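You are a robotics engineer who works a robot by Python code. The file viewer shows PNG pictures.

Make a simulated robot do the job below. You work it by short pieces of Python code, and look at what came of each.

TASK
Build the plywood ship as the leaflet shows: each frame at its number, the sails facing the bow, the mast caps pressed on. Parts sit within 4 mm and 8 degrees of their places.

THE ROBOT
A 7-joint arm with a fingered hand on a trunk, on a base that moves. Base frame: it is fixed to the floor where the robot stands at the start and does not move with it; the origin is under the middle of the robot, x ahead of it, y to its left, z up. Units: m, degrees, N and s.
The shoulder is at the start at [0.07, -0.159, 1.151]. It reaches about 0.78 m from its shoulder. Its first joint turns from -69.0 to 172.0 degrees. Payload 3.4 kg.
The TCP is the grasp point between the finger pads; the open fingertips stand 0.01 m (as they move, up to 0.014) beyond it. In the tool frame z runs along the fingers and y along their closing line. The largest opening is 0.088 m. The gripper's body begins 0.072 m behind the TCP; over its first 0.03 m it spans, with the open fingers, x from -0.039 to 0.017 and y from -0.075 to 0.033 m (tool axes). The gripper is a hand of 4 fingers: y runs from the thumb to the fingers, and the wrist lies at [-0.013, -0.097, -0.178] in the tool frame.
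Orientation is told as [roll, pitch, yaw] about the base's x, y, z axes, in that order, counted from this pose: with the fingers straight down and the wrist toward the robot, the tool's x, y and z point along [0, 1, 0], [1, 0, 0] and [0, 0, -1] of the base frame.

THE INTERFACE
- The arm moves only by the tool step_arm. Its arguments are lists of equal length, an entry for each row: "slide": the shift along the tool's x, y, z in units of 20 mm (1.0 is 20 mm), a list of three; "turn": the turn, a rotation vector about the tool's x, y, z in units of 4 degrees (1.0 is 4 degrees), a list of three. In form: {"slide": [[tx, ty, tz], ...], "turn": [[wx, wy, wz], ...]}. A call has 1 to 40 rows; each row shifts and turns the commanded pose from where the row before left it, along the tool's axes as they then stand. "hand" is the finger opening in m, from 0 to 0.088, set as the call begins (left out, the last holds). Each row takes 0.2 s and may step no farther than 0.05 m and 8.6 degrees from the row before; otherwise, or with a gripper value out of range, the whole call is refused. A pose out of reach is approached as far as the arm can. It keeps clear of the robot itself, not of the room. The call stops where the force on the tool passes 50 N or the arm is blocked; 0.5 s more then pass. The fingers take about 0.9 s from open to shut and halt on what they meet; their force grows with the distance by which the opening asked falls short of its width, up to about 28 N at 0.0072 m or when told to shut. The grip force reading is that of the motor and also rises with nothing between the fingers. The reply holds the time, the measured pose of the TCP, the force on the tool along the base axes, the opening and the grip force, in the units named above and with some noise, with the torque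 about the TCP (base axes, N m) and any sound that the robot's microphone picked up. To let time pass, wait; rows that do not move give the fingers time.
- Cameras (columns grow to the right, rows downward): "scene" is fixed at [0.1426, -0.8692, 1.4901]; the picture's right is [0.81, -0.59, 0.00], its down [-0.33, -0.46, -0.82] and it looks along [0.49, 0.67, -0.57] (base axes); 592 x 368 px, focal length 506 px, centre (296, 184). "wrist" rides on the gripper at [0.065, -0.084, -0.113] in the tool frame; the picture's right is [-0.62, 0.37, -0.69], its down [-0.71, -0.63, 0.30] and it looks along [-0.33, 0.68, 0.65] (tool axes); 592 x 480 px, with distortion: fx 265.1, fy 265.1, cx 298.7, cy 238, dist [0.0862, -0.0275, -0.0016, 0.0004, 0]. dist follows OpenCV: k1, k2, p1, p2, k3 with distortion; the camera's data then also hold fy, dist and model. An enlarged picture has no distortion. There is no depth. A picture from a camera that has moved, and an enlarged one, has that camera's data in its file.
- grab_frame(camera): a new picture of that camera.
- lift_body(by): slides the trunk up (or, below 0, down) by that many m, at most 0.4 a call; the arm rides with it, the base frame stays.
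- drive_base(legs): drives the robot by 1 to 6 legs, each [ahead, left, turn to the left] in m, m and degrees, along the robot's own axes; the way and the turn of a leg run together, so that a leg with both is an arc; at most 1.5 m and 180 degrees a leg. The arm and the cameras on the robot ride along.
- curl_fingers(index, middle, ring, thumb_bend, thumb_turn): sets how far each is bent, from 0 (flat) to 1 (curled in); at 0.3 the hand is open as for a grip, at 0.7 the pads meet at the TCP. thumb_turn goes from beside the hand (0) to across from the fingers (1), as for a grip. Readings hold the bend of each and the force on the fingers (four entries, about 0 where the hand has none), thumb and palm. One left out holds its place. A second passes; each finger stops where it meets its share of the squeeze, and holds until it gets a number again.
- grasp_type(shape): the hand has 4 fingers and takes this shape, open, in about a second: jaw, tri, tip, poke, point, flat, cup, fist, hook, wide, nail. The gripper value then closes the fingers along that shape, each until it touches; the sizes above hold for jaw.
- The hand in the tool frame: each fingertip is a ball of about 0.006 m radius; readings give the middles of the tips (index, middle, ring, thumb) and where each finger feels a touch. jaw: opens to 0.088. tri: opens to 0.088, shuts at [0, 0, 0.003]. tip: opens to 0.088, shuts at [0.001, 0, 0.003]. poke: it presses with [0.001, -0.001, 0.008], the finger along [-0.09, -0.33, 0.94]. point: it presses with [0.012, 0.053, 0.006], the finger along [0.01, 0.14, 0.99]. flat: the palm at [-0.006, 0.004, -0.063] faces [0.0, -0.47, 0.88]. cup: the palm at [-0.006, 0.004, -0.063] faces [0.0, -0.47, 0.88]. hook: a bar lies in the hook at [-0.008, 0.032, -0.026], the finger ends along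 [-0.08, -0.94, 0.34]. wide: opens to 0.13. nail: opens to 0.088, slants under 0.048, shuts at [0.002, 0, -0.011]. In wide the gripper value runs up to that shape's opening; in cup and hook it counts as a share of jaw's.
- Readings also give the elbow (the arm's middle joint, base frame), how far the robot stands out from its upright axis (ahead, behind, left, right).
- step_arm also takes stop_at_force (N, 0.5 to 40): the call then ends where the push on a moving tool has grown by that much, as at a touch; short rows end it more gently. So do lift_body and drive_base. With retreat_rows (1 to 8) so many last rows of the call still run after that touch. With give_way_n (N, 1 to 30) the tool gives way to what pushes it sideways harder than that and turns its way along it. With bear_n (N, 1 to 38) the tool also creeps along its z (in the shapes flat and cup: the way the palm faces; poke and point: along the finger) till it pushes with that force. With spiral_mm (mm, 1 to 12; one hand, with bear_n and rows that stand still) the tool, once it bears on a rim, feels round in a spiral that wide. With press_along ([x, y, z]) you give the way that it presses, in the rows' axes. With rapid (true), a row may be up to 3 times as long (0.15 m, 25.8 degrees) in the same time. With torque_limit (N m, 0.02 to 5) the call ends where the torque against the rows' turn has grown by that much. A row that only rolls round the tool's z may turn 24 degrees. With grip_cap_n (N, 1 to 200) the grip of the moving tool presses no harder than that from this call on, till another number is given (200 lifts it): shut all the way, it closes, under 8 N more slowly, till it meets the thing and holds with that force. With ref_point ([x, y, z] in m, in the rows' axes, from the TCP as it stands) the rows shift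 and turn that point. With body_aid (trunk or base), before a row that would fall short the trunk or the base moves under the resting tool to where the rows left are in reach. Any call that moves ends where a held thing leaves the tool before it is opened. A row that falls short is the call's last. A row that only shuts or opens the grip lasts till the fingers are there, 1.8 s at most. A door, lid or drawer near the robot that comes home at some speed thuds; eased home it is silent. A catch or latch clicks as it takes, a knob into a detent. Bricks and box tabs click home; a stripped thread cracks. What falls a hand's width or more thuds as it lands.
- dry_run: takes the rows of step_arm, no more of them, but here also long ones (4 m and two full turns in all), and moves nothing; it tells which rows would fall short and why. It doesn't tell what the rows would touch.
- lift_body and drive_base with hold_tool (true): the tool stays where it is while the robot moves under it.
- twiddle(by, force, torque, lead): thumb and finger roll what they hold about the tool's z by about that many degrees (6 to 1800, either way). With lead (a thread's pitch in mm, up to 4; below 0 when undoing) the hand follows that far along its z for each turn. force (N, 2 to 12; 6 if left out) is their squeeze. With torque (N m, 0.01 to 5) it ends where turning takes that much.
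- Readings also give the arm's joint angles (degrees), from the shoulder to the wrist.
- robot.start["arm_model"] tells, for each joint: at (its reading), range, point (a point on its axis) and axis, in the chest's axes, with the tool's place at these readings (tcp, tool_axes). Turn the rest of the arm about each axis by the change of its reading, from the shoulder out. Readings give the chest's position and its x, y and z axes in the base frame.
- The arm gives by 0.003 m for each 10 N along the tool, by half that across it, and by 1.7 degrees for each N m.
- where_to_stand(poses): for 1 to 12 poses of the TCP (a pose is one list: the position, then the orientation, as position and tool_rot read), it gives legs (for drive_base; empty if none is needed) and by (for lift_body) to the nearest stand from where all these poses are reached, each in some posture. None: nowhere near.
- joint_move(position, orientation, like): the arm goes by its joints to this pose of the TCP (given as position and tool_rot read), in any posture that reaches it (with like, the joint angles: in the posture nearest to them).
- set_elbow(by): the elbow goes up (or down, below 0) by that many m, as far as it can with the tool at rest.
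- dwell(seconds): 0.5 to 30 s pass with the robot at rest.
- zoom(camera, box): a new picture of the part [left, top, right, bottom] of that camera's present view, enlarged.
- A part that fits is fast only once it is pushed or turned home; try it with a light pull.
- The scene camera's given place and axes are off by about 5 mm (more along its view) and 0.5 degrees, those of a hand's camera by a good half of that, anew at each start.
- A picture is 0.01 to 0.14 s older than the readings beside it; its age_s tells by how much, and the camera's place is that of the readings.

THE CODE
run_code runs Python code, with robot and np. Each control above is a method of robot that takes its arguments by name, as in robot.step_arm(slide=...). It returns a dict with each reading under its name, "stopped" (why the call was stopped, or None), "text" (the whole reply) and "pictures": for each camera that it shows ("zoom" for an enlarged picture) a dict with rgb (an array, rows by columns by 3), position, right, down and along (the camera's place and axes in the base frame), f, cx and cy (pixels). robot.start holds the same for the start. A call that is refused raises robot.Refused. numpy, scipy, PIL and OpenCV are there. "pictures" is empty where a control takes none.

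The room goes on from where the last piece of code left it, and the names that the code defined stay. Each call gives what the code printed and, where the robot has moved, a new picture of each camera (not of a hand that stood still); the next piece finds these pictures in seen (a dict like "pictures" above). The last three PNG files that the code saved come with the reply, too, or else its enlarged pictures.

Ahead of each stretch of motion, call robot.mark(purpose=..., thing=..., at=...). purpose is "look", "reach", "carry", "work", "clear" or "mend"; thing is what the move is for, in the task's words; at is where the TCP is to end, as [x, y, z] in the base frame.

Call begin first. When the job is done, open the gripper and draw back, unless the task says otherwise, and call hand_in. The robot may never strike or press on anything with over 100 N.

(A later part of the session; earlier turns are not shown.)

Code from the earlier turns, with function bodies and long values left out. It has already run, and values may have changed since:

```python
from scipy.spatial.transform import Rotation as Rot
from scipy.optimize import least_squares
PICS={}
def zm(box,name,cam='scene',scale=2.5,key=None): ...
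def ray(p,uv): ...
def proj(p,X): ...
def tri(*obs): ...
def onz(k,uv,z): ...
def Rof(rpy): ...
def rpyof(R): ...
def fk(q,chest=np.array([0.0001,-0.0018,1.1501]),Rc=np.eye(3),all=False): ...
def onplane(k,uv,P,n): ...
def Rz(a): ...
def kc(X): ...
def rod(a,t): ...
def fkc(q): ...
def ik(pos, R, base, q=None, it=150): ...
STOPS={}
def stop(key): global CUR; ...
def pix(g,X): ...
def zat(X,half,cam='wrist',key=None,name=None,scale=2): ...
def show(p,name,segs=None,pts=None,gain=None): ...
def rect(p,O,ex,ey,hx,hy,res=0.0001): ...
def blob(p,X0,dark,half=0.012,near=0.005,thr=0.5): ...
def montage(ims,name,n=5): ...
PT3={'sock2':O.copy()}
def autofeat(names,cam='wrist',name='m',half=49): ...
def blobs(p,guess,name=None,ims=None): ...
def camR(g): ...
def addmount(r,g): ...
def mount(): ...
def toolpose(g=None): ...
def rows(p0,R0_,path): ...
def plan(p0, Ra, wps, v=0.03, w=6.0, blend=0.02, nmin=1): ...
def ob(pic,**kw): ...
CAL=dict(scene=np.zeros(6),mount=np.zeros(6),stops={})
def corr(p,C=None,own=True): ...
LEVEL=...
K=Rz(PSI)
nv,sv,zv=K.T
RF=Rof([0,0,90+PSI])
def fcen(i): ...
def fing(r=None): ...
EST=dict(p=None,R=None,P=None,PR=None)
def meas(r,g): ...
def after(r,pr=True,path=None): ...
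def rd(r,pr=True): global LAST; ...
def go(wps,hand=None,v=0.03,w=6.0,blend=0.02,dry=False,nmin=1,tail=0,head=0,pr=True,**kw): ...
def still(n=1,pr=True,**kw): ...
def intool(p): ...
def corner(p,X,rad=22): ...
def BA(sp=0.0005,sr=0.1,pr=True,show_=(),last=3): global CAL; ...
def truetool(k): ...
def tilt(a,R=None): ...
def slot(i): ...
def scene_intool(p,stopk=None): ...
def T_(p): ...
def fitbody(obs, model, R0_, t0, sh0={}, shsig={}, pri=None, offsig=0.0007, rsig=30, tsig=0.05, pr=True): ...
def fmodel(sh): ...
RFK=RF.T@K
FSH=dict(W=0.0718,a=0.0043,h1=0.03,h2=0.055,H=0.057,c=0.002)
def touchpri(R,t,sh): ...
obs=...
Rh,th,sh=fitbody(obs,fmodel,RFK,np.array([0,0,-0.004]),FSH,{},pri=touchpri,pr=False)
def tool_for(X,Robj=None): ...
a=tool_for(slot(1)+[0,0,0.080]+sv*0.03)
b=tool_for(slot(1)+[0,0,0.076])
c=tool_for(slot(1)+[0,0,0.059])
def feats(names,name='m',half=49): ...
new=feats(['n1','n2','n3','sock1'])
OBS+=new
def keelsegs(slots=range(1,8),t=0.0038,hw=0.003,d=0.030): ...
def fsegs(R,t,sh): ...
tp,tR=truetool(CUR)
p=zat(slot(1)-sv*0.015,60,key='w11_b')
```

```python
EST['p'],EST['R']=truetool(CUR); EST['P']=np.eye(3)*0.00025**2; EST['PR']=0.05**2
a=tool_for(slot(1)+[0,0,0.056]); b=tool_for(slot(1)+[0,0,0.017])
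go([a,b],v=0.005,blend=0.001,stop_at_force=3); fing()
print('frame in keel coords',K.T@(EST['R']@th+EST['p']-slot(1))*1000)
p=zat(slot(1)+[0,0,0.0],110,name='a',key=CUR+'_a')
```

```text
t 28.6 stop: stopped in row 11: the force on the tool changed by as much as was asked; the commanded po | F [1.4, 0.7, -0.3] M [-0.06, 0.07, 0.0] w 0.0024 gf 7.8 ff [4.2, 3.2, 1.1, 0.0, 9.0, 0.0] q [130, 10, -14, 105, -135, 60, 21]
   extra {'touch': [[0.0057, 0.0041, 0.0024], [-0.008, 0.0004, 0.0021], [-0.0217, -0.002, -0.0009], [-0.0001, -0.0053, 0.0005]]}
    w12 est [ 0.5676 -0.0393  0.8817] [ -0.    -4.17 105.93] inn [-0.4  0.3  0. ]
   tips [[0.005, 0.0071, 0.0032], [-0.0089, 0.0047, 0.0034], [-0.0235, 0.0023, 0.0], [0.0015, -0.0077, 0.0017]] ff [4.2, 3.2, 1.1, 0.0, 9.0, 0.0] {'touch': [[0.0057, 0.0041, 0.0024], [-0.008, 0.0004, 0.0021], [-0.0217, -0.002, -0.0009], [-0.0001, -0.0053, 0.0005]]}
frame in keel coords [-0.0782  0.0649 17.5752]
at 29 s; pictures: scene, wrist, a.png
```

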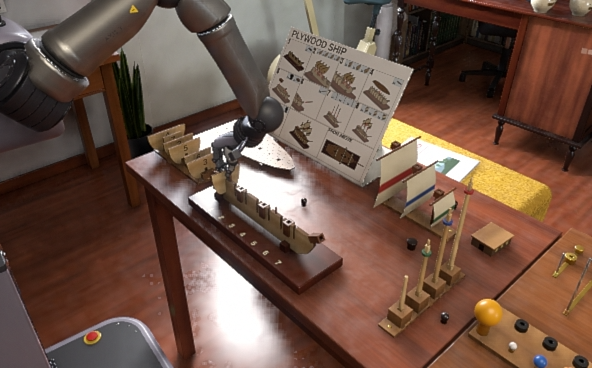

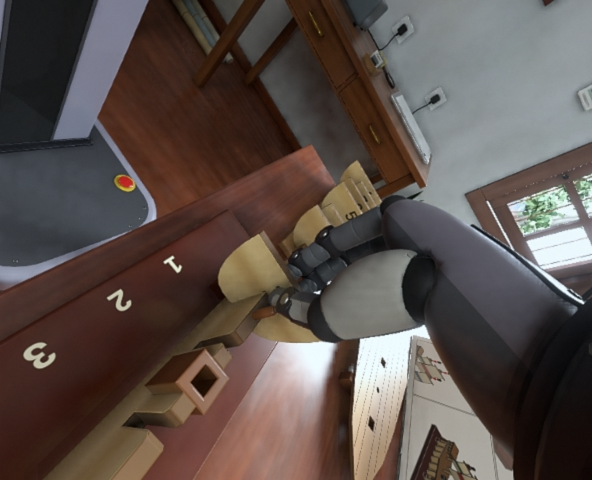

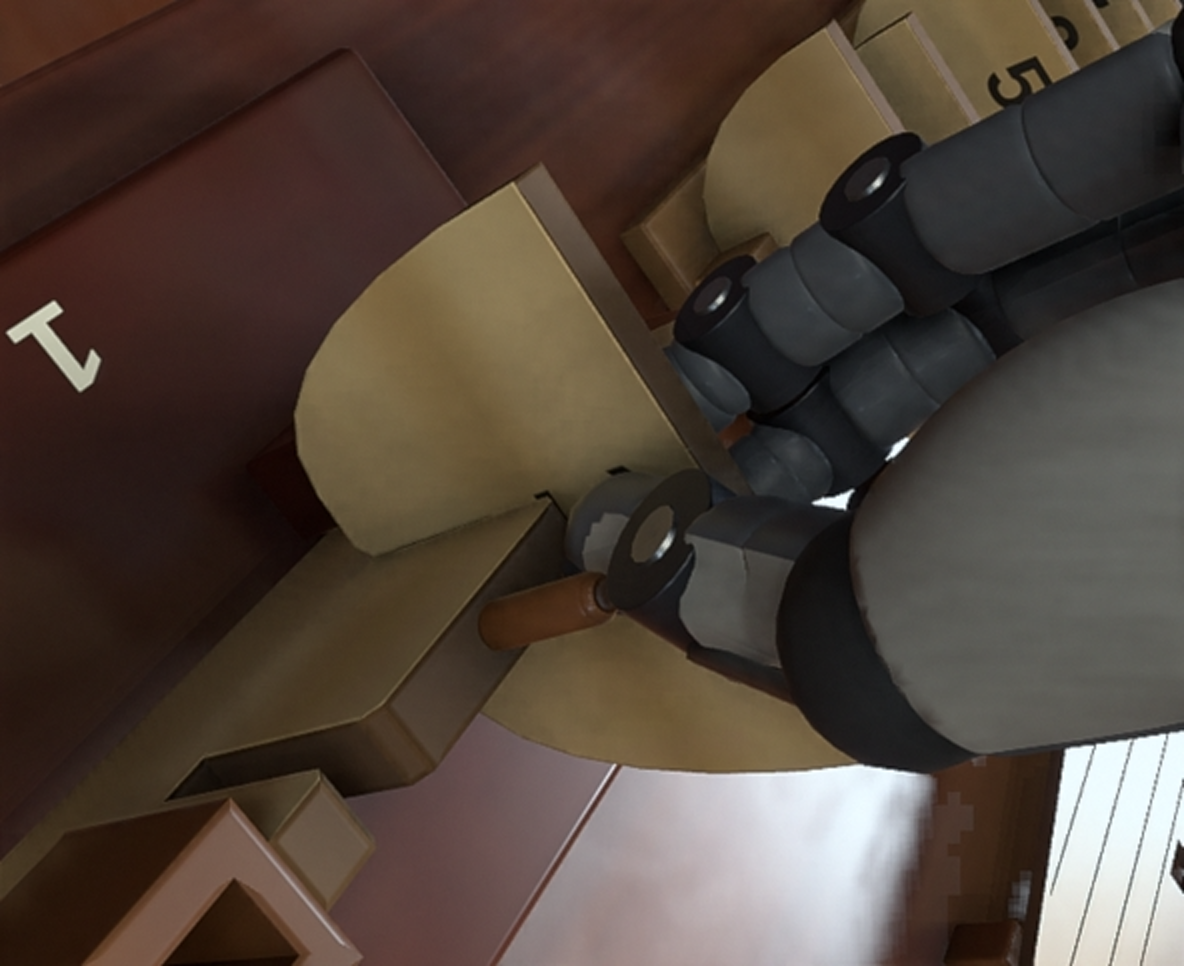

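```python
robot.mark(purpose='clear',thing='frame 1',at=(EST['p']+[0,0,0.035]).tolist())
go([(EST['p']+[0,0,0.002],None),(EST['p']+[0,0,0.035],None)],hand=0.013,head=2,v=0.01); fing()
p=zat(slot(1)+[0,0,-0.01],110,key=CUR+'_a')
def placed(i): 
    sh=dict(FSH,W=FW[i]); return fsegs(K,slot(i),sh)
FW={i:np.linalg.norm(PT3['f%db'%i]-PT3['f%da'%i]) for i in range(1,8)}
show(corr(p),'a',segs=placed(1)[:2])
```

```text
t 31.8 stop:  | F [0.8, 0.9, -0.4] M [0.04, -0.01, -0.02] w 0.0128 gf 0.0 ff [0.0, 0.0, 0.0, 0.0, 0.1, 0.0] q [136, 8, -16, 106, -136, 64, 24]
    w13 est [ 0.5678 -0.0392  0.9171] [ -0.02  -4.22 105.9 ] inn [0.9 0.2 0.8]
   tips [[0.0047, 0.0114, 0.0038], [-0.0091, 0.0129, 0.0031], [-0.0228, 0.0132, -0.0002], [0.0002, -0.013, 0.0023]] ff [0.0, 0.0, 0.0, 0.0, 0.1, 0.0] {}
at 32 s; pictures: scene, wrist, a.png
```

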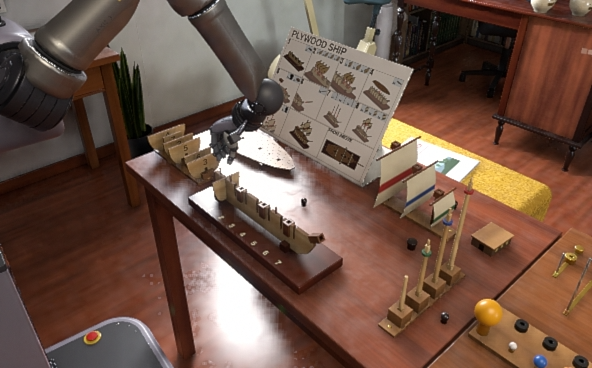

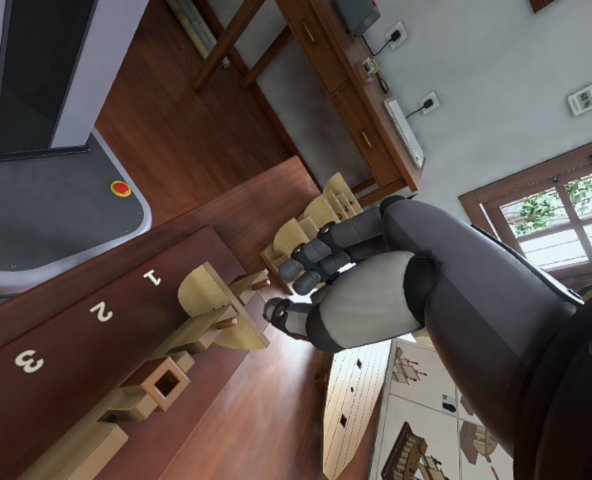

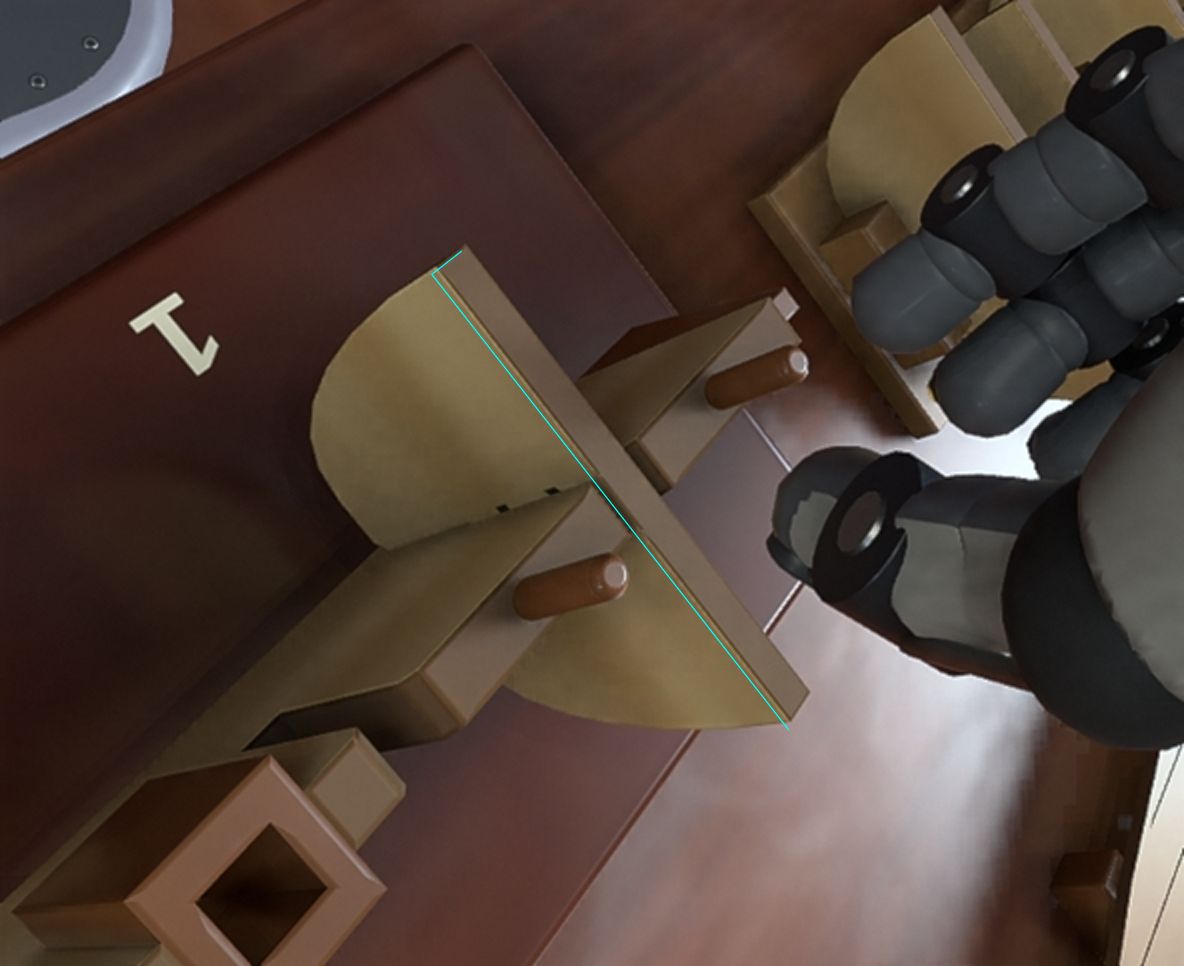

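```python
new=feats(['n1','n2','n3','sock1'],name=None); OBS+=new
ob('w13_a',peg1t=(798,361),peg2t=(615,575)); ob('w11_b',peg2t=(698,523)); ob('s0_keelA',peg1t=(451,131),peg2t=(622,249),peg3t=(1386,777)); ob('w0_slots',peg3t=(824,281))
LEVEL.append(['peg1t','peg2t','peg3t'])
RH0=Rh.copy();TH0=th.copy()
def pickframe(i):
    c=fcen(i)-sv*0.0015
    robot.mark(purpose='reach',thing='frame %d'%i,at=(c+[0,0,-0.0025]).tolist())
    go([(c+[0,0,0.05]-sv*0.04,tilt(8)),(c+[0,0,0.026],None),(c+[0,0,0.012],None)],hand=0.013,v=0.035,blend=0.012,pr=False)
    go([(c+[0,0,0.009],tilt(8)),(c+[0,0,-0.0025],None)],v=0.005,blend=0.001,stop_at_force=2.5)
    if LAST['stopped']: return False
    still(1,hand=0.0,grip_cap_n=8)
    return LAST['grasp_force']>5 and sum(t is not None for t in LAST.get('touch',[]))>=3
def carryframe(i):
    global Rh,th
    Rh,th=RH0,TH0
    robot.mark(purpose='carry',thing='frame %d'%i,at=(slot(i)+[0,0,0.01]).tolist())
    p0=EST['p'].copy(); b=tool_for(slot(i)+[0,0,0.080]+sv*0.004);c=tool_for(slot(i)+[0,0,0.062])
    top=np.r_[p0[:2]-sv[:2]*0.03,0.945]
    go([(p0+[0,0,0.03],None),(p0+[0,0,0.075],None),(top,tilt(6)),b,c],v=0.022,blend=0.012); fing()
    zat(EST['p']+[0,0,-0.028],85,name='a',key=CUR+'_a'); zat(EST['p']+[0,0,-0.03],35,cam='scene',key='s'+CUR,name='b',scale=1.5)
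if pickframe(2): carryframe(2)
```

```text
n1 [-0.6  1.3]; n2 [-0.7  1.3]; n3 [-0.8  1.3]; sock1 [-0.8  1.1]; 
t 36.4 stop:  | F [-0.5, -0.8, 0.6] M [0.0, 0.01, 0.0] w 0.0132 gf 0.0 ff [0.0, 0.1, 0.1, 0.0, 0.0, 0.1] q [120, -9, 16, 101, -104, 36, 30]
    w15 est [0.578  0.2283 0.8396] [-0.07 -7.99 95.68] inn [ 0.3 -1.2 -0.7]
t 37.7 stop:  | F [-0.2, 0.5, 0.3] M [0.01, 0.03, 0.03] w 0.0039 gf 7.4 ff [3.7, 1.1, 2.7, 0.0, 6.5, 0.0] q [120, -9, 16, 101, -104, 36, 30]
   extra {'mean force': [0.21, 0.7, 0.47], 'touch': [[0.0048, -0.0001, 0.0026], [-0.0099, 0.0, 0.0019], [-0.0234, -0.0001, 0.0008], [0.0003, -0.0048, 0.002]]}
    w16 est [0.5781 0.2282 0.8393] [-0.08 -8.   95.75] inn [ 0.3 -0.5 -0.8]
t 42.5 stop:  | F [-0.4, 0.2, 0.6] M [0.01, 0.0, 0.04] w 0.0037 gf 8.6 ff [4.9, 0.5, 1.5, 0.0, 7.1, 0.0] q [136, 13, -19, 103, -142, 67, 25]
   extra {'touch': [[0.0054, 0.0012, 0.0026], [-0.0077, -0.0012, 0.0022], [-0.0235, -0.002, -0.0004], [-0.0002, -0.0047, 0.0022]]}
    w17 est [ 0.5716 -0.0771  0.9254] [ -0.03  -4.03 106.03] inn [ 0.2 -0.1 -1.2]
   tips [[0.0051, 0.005, 0.0038], [-0.0094, 0.0057, 0.0022], [-0.0232, 0.0018, 0.0011], [0.0001, -0.0093, 0.0023]] ff [4.9, 0.5, 1.5, 0.0, 7.1, 0.0] {'touch': [[0.0054, 0.0012, 0.0026], [-0.0077, -0.0012, 0.0022], [-0.0235, -0.002, -0.0004], [-0.0002, -0.0047, 0.0022]]}
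at 43 s; pictures: scene, wrist, a.png, b.png
```

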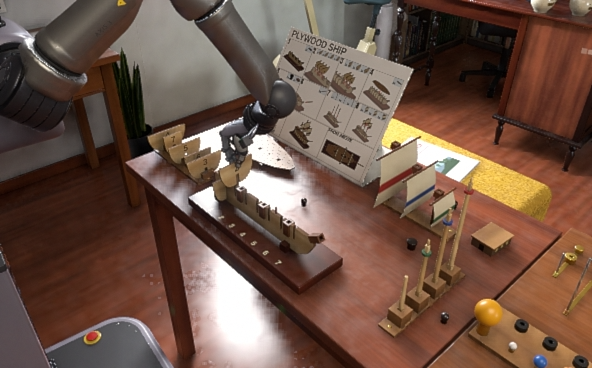

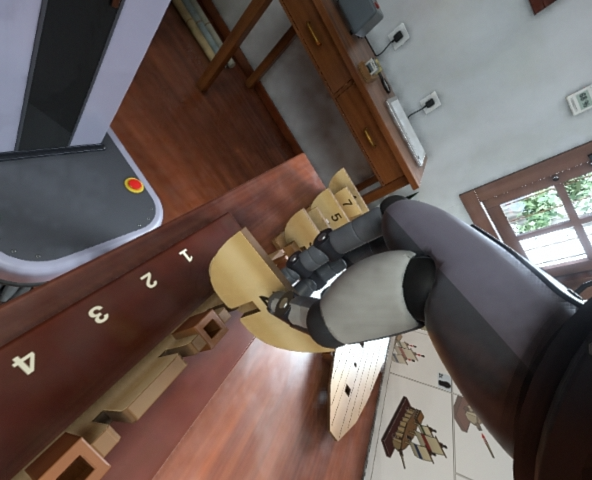

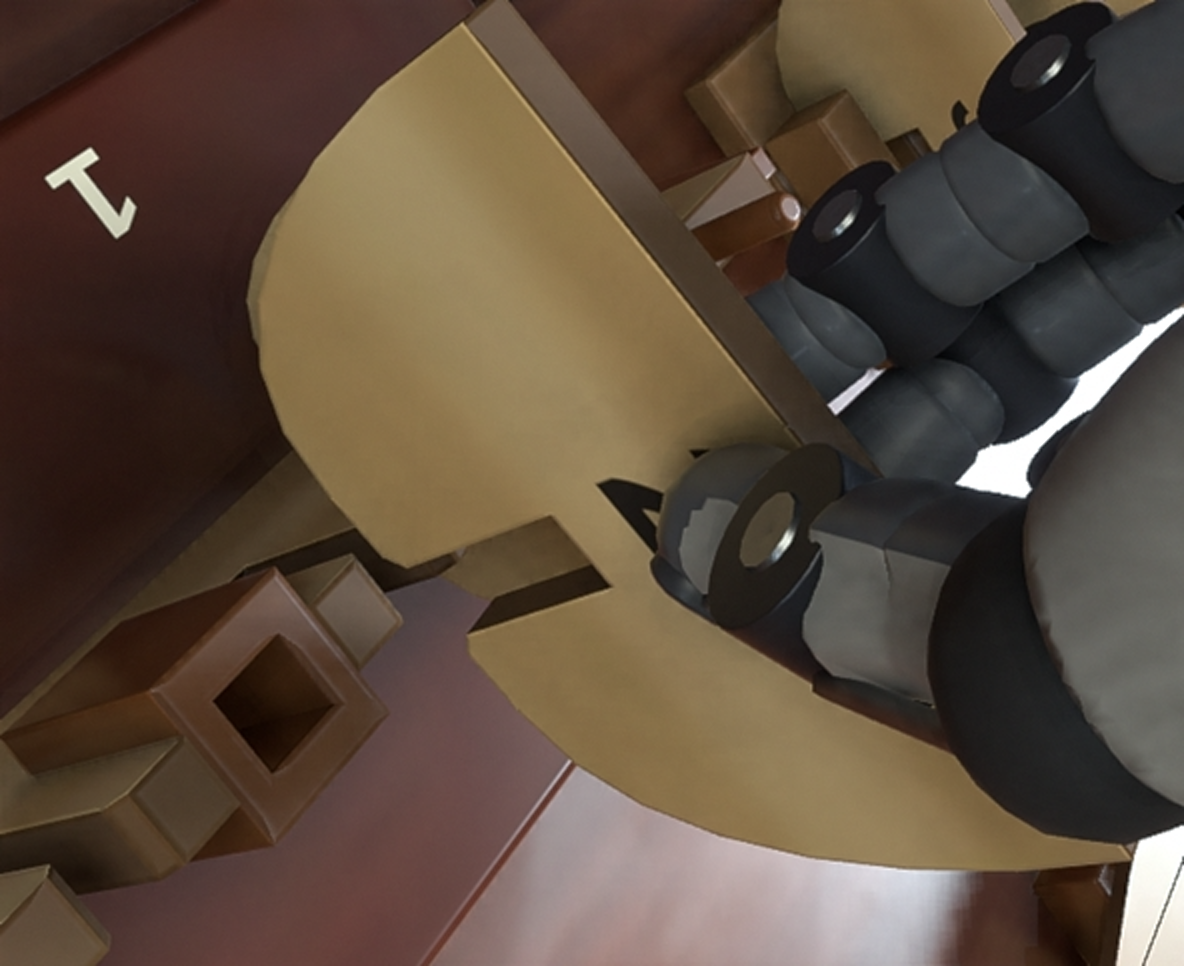

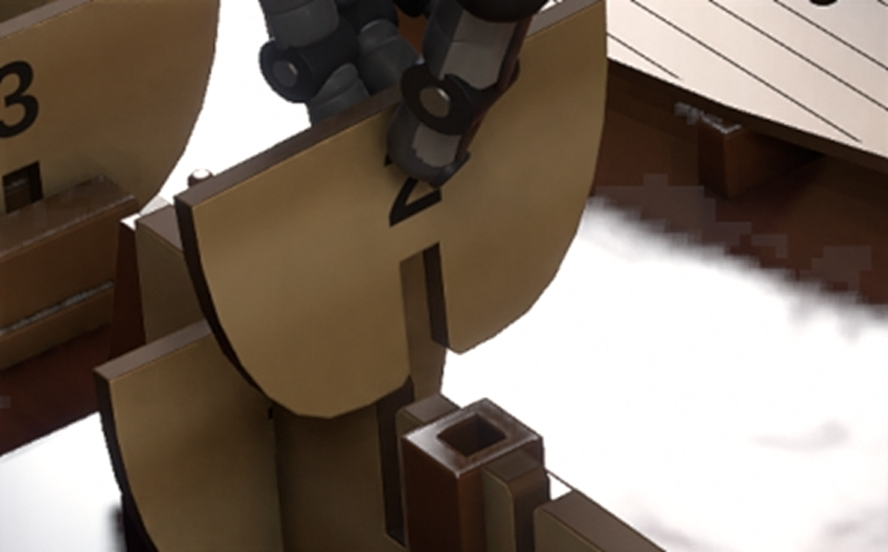

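```python
def locate(new,pr=True):
    g=STOPS[CUR]['cam'];p0,R0_=toolpose(g);c=g['position']
    Q=[(corr(p,own=False),n,uv) for n,p,uv in new]
    def f(e):
        D=Rot.from_rotvec(e[3:]).as_matrix();out=[]
        for q,n,uv in Q:
            qq=dict(q);qq['position']=q['position']+e[:3]
            for k in('right','down','along'): qq[k]=D@q[k]
            r=(proj(qq,PT3[n])-uv)/(q['scale']*q['f']*0.0009); out.append(r/(1+r@r/9)**0.25)
        out.append((c+e[:3]+D@(p0-c)-EST['p'])/0.0007); out.append(Rot.from_matrix(D@R0_@EST['R'].T).as_rotvec()/np.radians(0.1))
        return np.concatenate(out)
    s=least_squares(f,np.zeros(6),x_scale=0.001); CAL['stops'][CUR]=s.x
    tp,tR=truetool(CUR)
    if pr: print('locate d',((tp-EST['p'])*1000).round(2),'rot',np.degrees(Rot.from_matrix(tR@EST['R'].T).as_rotvec()).round(2),'res',np.abs(s.fun[:2*len(Q)]).reshape(-1,2).max(1).round(1))
    EST.update(p=tp,R=tR,P=np.eye(3)*0.00025**2,PR=0.05**2); STOPS[CUR].update(p=tp.copy(),R=tR.copy())
def fitframe(i,w,s):
    global Rh,th
    obs=[(T_(CUR+'_a'),0,w),(T_('s'+CUR),1,s)]
    Rh,th,sh=fitbody(obs,fmodel,RFK,np.array([0,0,-0.006]),dict(FSH,W=FW[i]),dict(W=0.0003,h2=0.0005,H=0.0005),pri=touchpri)
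    print('frame in keel coords',(K.T@(EST['R']@th+EST['p']-slot(i))*1000).round(2),np.degrees(Rot.from_matrix(K.T@EST['R']@Rh).as_rotvec()).round(2))
    show(corr(PICS[CUR+'_a']),'a',segs=keelsegs([i,min(i+1,7)])+fsegs(EST['R']@Rh,EST['R']@th+EST['p'],sh))
new=feats(['n1','n2','n3','n4','sock1'],name=None); locate(new); OBS+=new
fitframe(2,dict(TL=(464,22),SL=(553,515),SR=(611,587),CR=(468,633),BR=(469,655),CL=(413,566),BL=(391,563),CRb=(495,598),TR=(1130,859)),dict(TL=(190,208),SL=(400,261),SR=(439,242),CR=(450,348),BR=(460,353),CL=(409,376),BL=(401,388)))
```

```text
n1 [-1.4 -0.6]; n2 [-1.3 -0.6]; n3 [-1.2 -0.7]; n4 [-1.2 -0.6]; sock1 [-1.  -0.9]; 
locate d [ 0.6   0.46 -0.4 ] rot [-0.05 -0.11  0.04] res [0.8 0.5 0.1 0.3 1.3]
fit t [-0.19 -0.37 -3.5 ] sd [0.19 0.22 0.32] drot [ 4.34 -1.86  8.02] sd [0.22 0.21 0.23] off [ 0.   0.1 -0.1] {'W': np.float64(87.63), 'h2': np.float64(52.52), 'H': np.float64(54.38)} rms 1.15 max 3.3
frame in keel coords [ 1.88 -0.39 57.91] [-0.23 -1.73  2.28]
at 43 s; pictures: a.png
```

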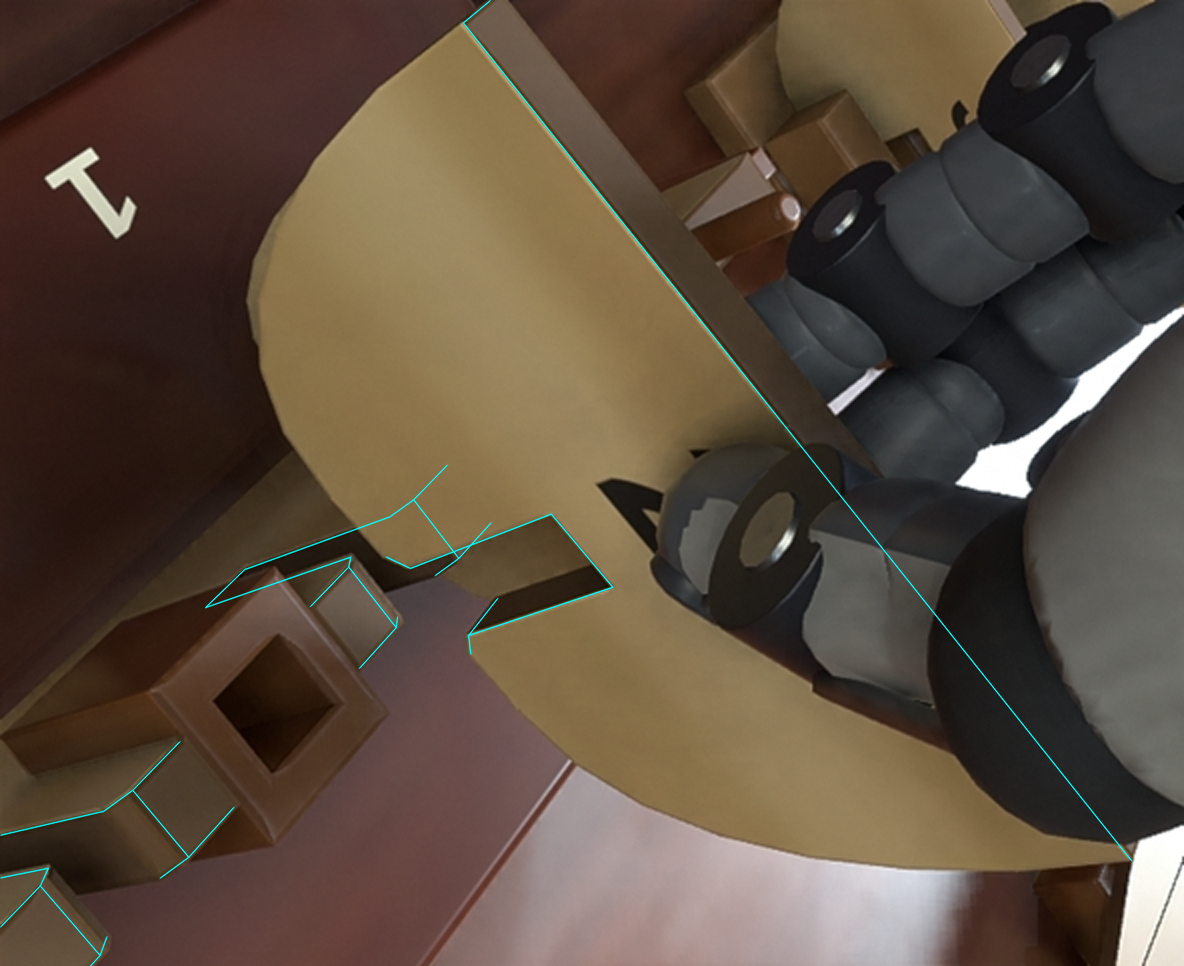

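```python
def insertframe(i,extra=0.0):
    h=(EST['R']@th+EST['p']-slot(i))[2]; hend=-th[2]+0.0098+0.0025+extra
    go([tool_for(slot(i)+[0,0,max(h-0.001,0.0575)]),tool_for(slot(i)+[0,0,0.054]),tool_for(slot(i)+[0,0,hend])],v=0.005,w=1.5,blend=0.001,stop_at_force=3)
    e=K.T@(EST['R']@th+EST['p']-slot(i))*1000; print('frame in keel coords',e.round(1))
    if e[2]>26: 
        zat(slot(i)+[0,0,0.01],110,name='a',key=CUR+'_a'); return False
    robot.mark(purpose='clear',thing='frame %d'%i,at=(EST['p']+[0,0,0.035]).tolist())
    go([(EST['p']+[0,0,0.002],None),(EST['p']+[0,0,0.035],None)],hand=0.013,head=2,v=0.012)
    p=zat(slot(i)+[0,0,-0.01],110,key=CUR+'_a',scale=1.5)
    new=feats(['n%d'%j for j in range(max(1,i-1),min(7,i+2)+1)],name=None); locate(new)
    show(corr(p),'a',segs=placed(i)[:2]); return True
insertframe(2)
```

```text
t 45.6 stop:  | F [-0.5, 1.5, 1.0] M [0.02, 0.02, 0.04] w 0.0038 gf 8.3 ff [5.8, 0.9, 1.5, 0.0, 6.3, 0.0] q [129, 14, -18, 100, -140, 65, 23]
   extra {'touch': [[0.0048, 0.0018, 0.0031], [-0.0083, -0.0002, 0.0026], [-0.0231, -0.0023, 0.0004], [-0.0007, -0.0033, 0.0024]]}
    w18 est [ 0.5701 -0.0765  0.8835] [  1.54  -4.51 103.73] inn [-0.2 -0.4  2.8]
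frame in keel coords [-0.  -0.1 16.4]
t 48.1 stop:  | F [0.2, -0.3, -0.5] M [0.0, 0.05, 0.03] w 0.0113 gf 0.0 ff [0.0, 0.0, 0.0, 0.1, 0.0, 0.0] q [135, 13, -19, 102, -141, 68, 26]
    w19 est [ 0.5701 -0.0772  0.9189] [  1.52  -4.54 103.8 ] inn [-0.  -2.6  1.7]
n1 [-2.4  0.5]; n2 [-0.7  0.8]; n3 [-0.7  0.6]; n4 [-0.7  0.6]; 
locate d [ 0.33 -1.9   0.64] rot [-0.06 -0.   -0.03] res [3.6 1.  0.5 0.8]
at 48 s; pictures: scene, wrist, a.png
```

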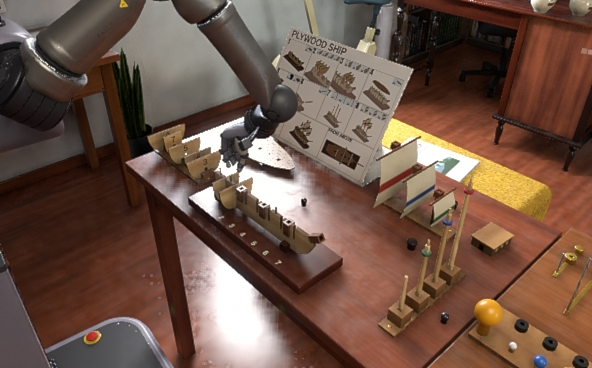

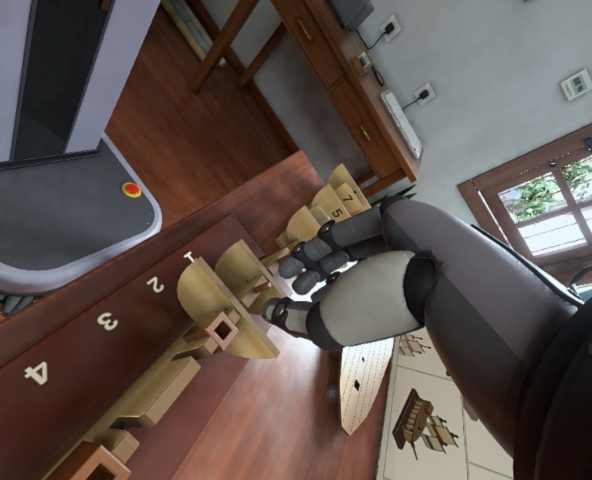

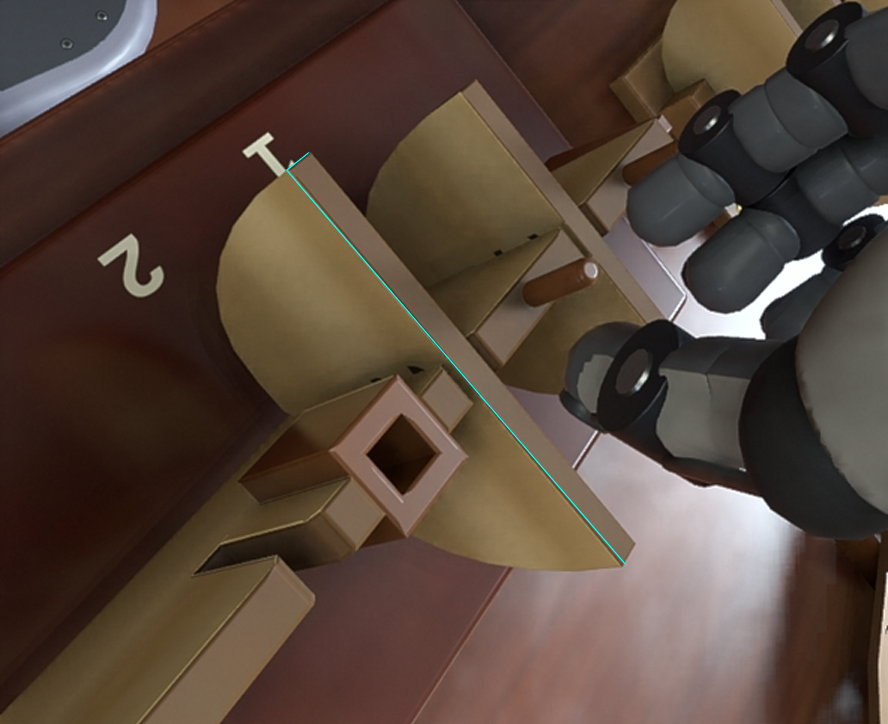

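```python
RH0=Rot.from_rotvec(np.radians([4.2,-1.0,9.0])).as_matrix()@RFK; TH0=np.array([0.0002,0.0,-0.0045])
def carryframe(i):
    global Rh,th
    Rh,th=RH0,TH0
    robot.mark(purpose='carry',thing='frame %d'%i,at=(slot(i)+[0,0,0.01]).tolist())
    p0=EST['p'].copy(); b=tool_for(slot(i)+[0,0,0.080]+sv*0.004);c=tool_for(slot(i)+[0,0,0.063])
    top=np.r_[p0[:2]-sv[:2]*0.03,0.948]
    go([(p0+[0,0,0.03],None),(p0+[0,0,0.075],None),(top,tilt(6)),b,c],v=0.024,blend=0.012)
    zat(EST['p']+[0,0,-0.02],98,name='a',key=CUR+'_a'); zat(EST['p']+[0,0,-0.025],48,cam='scene',key='s'+CUR,name='b',scale=1.5)
if pickframe(3): carryframe(3)
```

```text
t 51.9 stop:  | F [-0.1, 0.9, 0.2] M [0.0, 0.0, -0.04] w 0.0113 gf 0.0 ff [0.0, 0.0, 0.0, 0.0, 0.0, 0.1] q [121, 4, 6, 104, -116, 43, 26]
    w21 est [0.5891 0.1091 0.8399] [-0.15 -8.08 95.68] inn [-1.5  1.4  0.2]
t 53.0 stop:  | F [0.0, -0.2, 0.5] M [-0.01, -0.03, 0.04] w 0.0023 gf 7.9 ff [3.7, 1.0, 2.1, 0.1, 7.2, 0.0] q [121, 5, 6, 104, -116, 43, 26]
   extra {'mean force': [-0.02, 0.21, 0.32], 'touch': [[0.0055, 0.0022, 0.0032], [-0.009, 0.0012, 0.0021], [-0.0239, 0.0014, 0.0013], [0.0005, -0.0044, 0.0033]]}
    w22 est [0.5889 0.1091 0.8395] [-0.22 -8.1  95.7 ] inn [-0.6  0.  -1.3]
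t 56.8 stop:  | F [-0.2, -0.8, 0.1] M [-0.05, -0.04, -0.01] w 0.0015 gf 7.8 ff [5.1, 1.2, 1.2, 0.1, 7.4, 0.0] q [134, 15, -23, 97, -143, 72, 24]
   extra {'touch': [[0.0052, 0.003, 0.003], [-0.0091, 0.0006, 0.0021], [-0.0233, -0.0012, 0.0008], [-0.0003, -0.0031, 0.0032]]}
    w23 est [ 0.575  -0.1135  0.9294] [  0.83  -4.26 104.62] inn [1.  1.5 0.6]
at 57 s; pictures: scene, wrist, a.png, b.png
```

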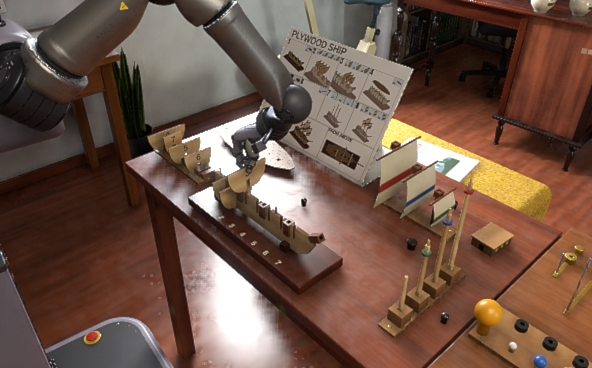

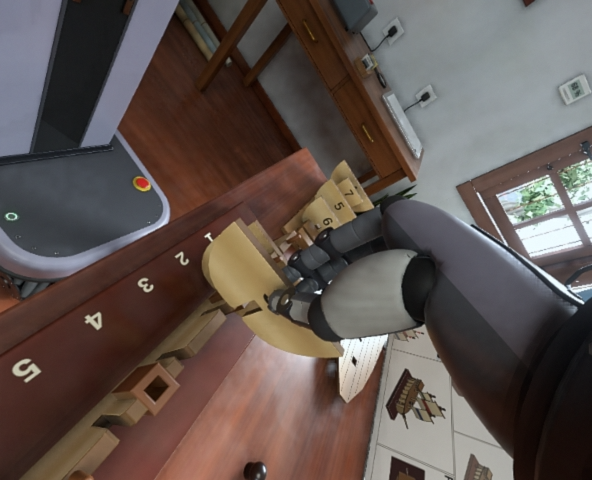

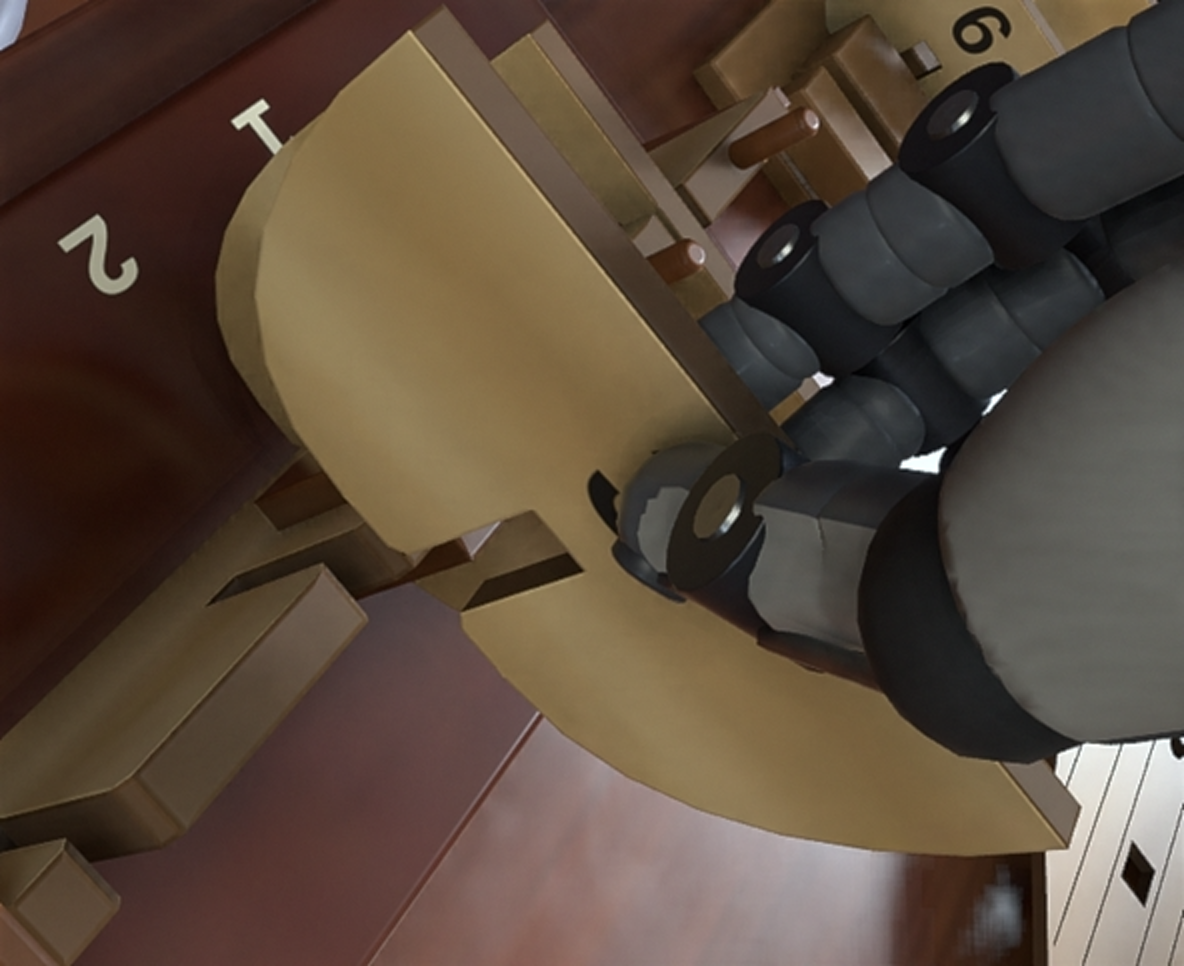

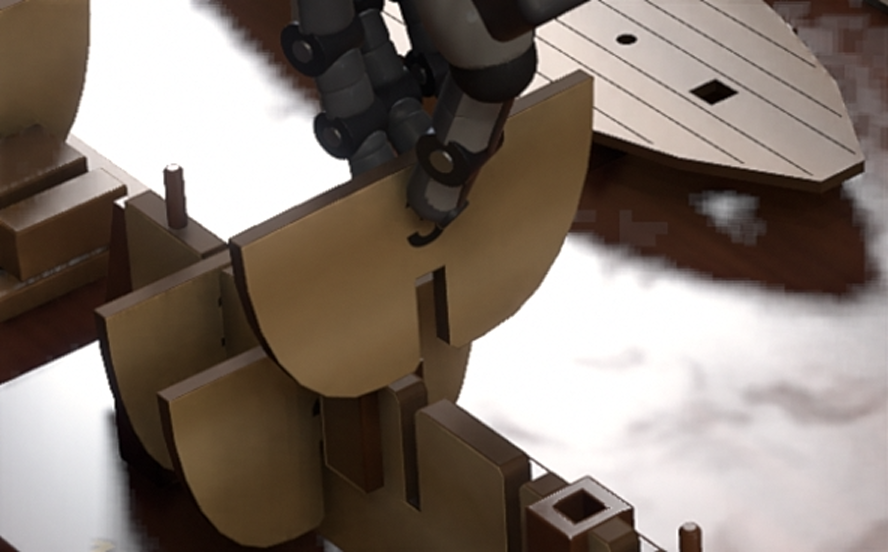

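```python
_fitbody=fitbody
def fitframe(i,w,s):
    global Rh,th
    obs=[(T_(CUR+'_a'),0,w),(T_('s'+CUR),1,s)]
    Rh,th,sh=fitbody(obs,fmodel,RFK,np.array([0,0,-0.006]),dict(FSH,W=FW[i]),dict(W=0.0003,h2=0.0005,H=0.0005),pri=touchpri)
    e=K.T@(EST['R']@th+EST['p']-slot(i))*1000; a=np.degrees(Rot.from_matrix(K.T@EST['R']@Rh).as_rotvec())
    print('frame in keel coords',e.round(2),a.round(2))
    M=fmodel(sh); err=max(np.abs(proj(obs[0][0],Rh@M[n]+th)-uv).max() for n,uv in w.items()); print('max px',err.round(1))
    return err<7 and np.abs(a).max()<6 and np.abs(e[:2]).max()<5
new=feats(['n2','n3','n4','n5','sock2'],name=None); locate(new); OBS+=new
ob(CUR+'_a',peg1t=(811,121),peg2t=(695,254))
if fitframe(3,dict(TL=(411,30),TLb=(444,6),TR=(1068,849),TRb=(1082,810),SL=(532,510),SR=(584,570),CR=(462,611),BR=(462,629),CL=(411,554),BL=(392,550),CRb=(485,580)),dict(TL=(241,246),TR=(594,77),SL=(416,279),SR=(445,265),CR=(452,345),BR=(459,349),CL=(422,360))): insertframe(3)
```

```text
n2 [-2.4  2.4]; n3 [-2.5  2.2]; n4 [-2.5  2.2]; n5 [-2.6  2.1]; sock2 [-2.2  1.8]; 
locate d [ 1.66 -0.55  0.05] rot [-0.05 -0.1   0.03] res [0.3 0.3 0.2 0.4 0.4]
fit t [-0.84  0.69 -3.63] sd [0.18 0.21 0.28] drot [ 3.95 -1.84  7.72] sd [0.21 0.22 0.22] off [-0.2 -0.  -0.1] {'W': np.float64(99.58), 'h2': np.float64(52.33), 'H': np.float64(54.35)} rms 0.73 max 2.4
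frame in keel coords [ 3.12  1.   62.57] [ 0.24 -0.79  1.23]
max px 4.4
t 59.8 stop:  | F [1.0, 1.0, 0.1] M [0.0, 0.02, 0.02] w 0.0015 gf 7.7 ff [5.1, 1.2, 1.2, 0.0, 7.4, 0.1] q [128, 17, -22, 96, -141, 68, 21]
   extra {'touch': [[0.0048, 0.0034, 0.0038], [-0.0093, 0.0011, 0.002], [-0.0237, -0.0011, 0.0007], [-0.0005, -0.0026, 0.0029]]}
    w24 est [ 0.5734 -0.1153  0.8833] [  1.46  -4.02 103.46] inn [-0.8  0.4  1.8]
frame in keel coords [-0.2  0.1 16.3]
t 62.7 stop:  | F [0.0, 0.4, -0.1] M [0.0, 0.04, -0.01] w 0.0109 gf 0.1 ff [0.0, 0.0, 0.1, 0.1, 0.1, 0.0] q [133, 15, -24, 98, -141, 71, 23]
    w25 est [ 0.5728 -0.1153  0.9183] [  1.37  -3.99 103.49] inn [-2.1 -0.2  0.3]
n2 [2.9 1. ]; n3 [-0.3  0.8]; n4 [-0.3  0.9]; n5 [-0.4  1. ]; 
locate d [-0.48 -0.82  0.23] rot [-0.03  0.02  0.1 ] res [5.  0.6 0.2 0.5]
at 63 s; pictures: scene, wrist, a.png
```

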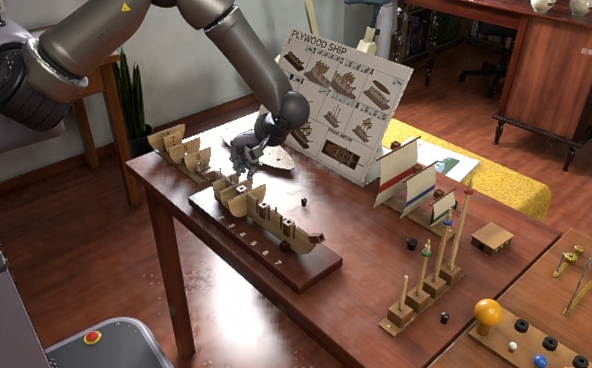

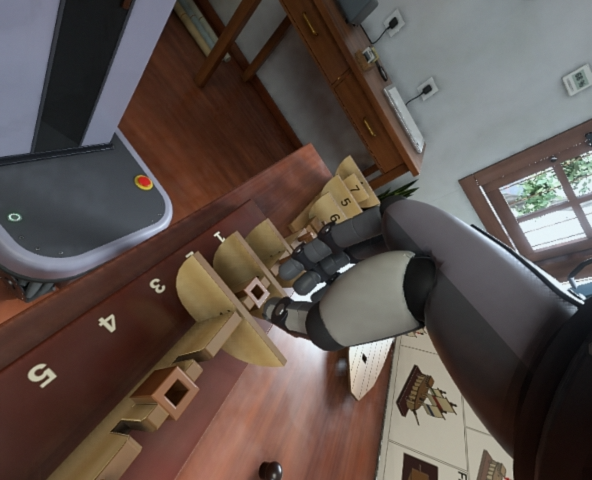

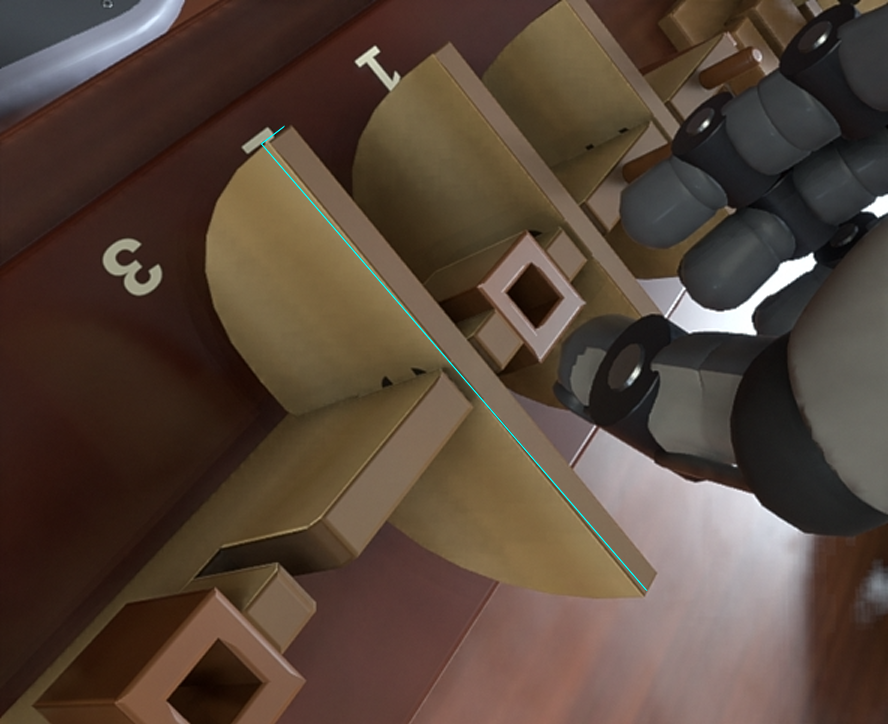

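```python
RH0=Rot.from_rotvec(np.radians([4.1,-1.8,7.9])).as_matrix()@RFK; TH0=np.array([-0.0005,0.0002,-0.0036])
c=fcen(4);p,R=EST['p'],EST['R']
sl,tu=rows(p,R,plan(p,R,[(c+[0,0,0.05]-sv*0.04,tilt(8)),(c+[0,0,-0.003],None),(c+[0,0,0.075],None),(c+[0,-0.03,0.105],tilt(6))],0.04))
t=robot.dry_run(slide=sl,turn=tu)['text'];print(t)
if t.startswith('every'):
    if pickframe(4): carryframe(4)
```

```text
every row is in reach
fingertips at the last pose, as now bent (base frame): [[0.566, 0.273, 0.945], [0.581, 0.275, 0.944], [0.594, 0.277, 0.949], [0.574, 0.249, 0.943]]
t 68.2 stop:  | F [0.3, -0.5, 0.1] M [0.04, 0.0, -0.03] w 0.0109 gf 0.1 ff [0.1, 0.0, 0.0, 0.1, 0.0, 0.0] q [117, -12, 25, 95, -109, 27, 39]
    w27 est [0.5724 0.2887 0.84  ] [-0.03 -7.94 95.65] inn [1.5 0.8 0.5]
t 69.3 stop:  | F [0.9, -0.4, -0.2] M [0.01, -0.04, 0.08] w 0.0011 gf 8.0 ff [3.4, 1.4, 2.8, 0.1, 7.9, 0.0] q [117, -12, 25, 95, -109, 27, 39]
   extra {'mean force': [0.26, -0.22, -0.07], 'touch': [[0.0042, 0.0014, 0.0031], [-0.0088, 0.0011, 0.0024], [-0.0229, 0.0013, 0.0006], [-0.0004, -0.0039, 0.0033]]}
    w28 est [0.5727 0.2887 0.84  ] [-0.03 -7.87 95.66] inn [ 1.4  0.1 -0.1]
t 75.0 stop:  | F [0.0, 0.0, 0.0] M [0.01, 0.0, -0.01] w 0.0007 gf 7.8 ff [4.7, 1.9, 0.9, 0.1, 7.8, 0.0] q [131, 18, -28, 90, -143, 78, 22]
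   extra {'touch': [[0.0049, 0.0037, 0.0036], [-0.0087, 0.0015, 0.0024], [-0.0234, -0.0008, -0.0008], [0.0, -0.003, 0.0031]]}
    w29 est [ 0.5771 -0.1534  0.9291] [  1.39  -4.41 103.38] inn [-0.8 -1.3 -1.6]
at 75 s; pictures: scene, wrist, a.png, b.png
```

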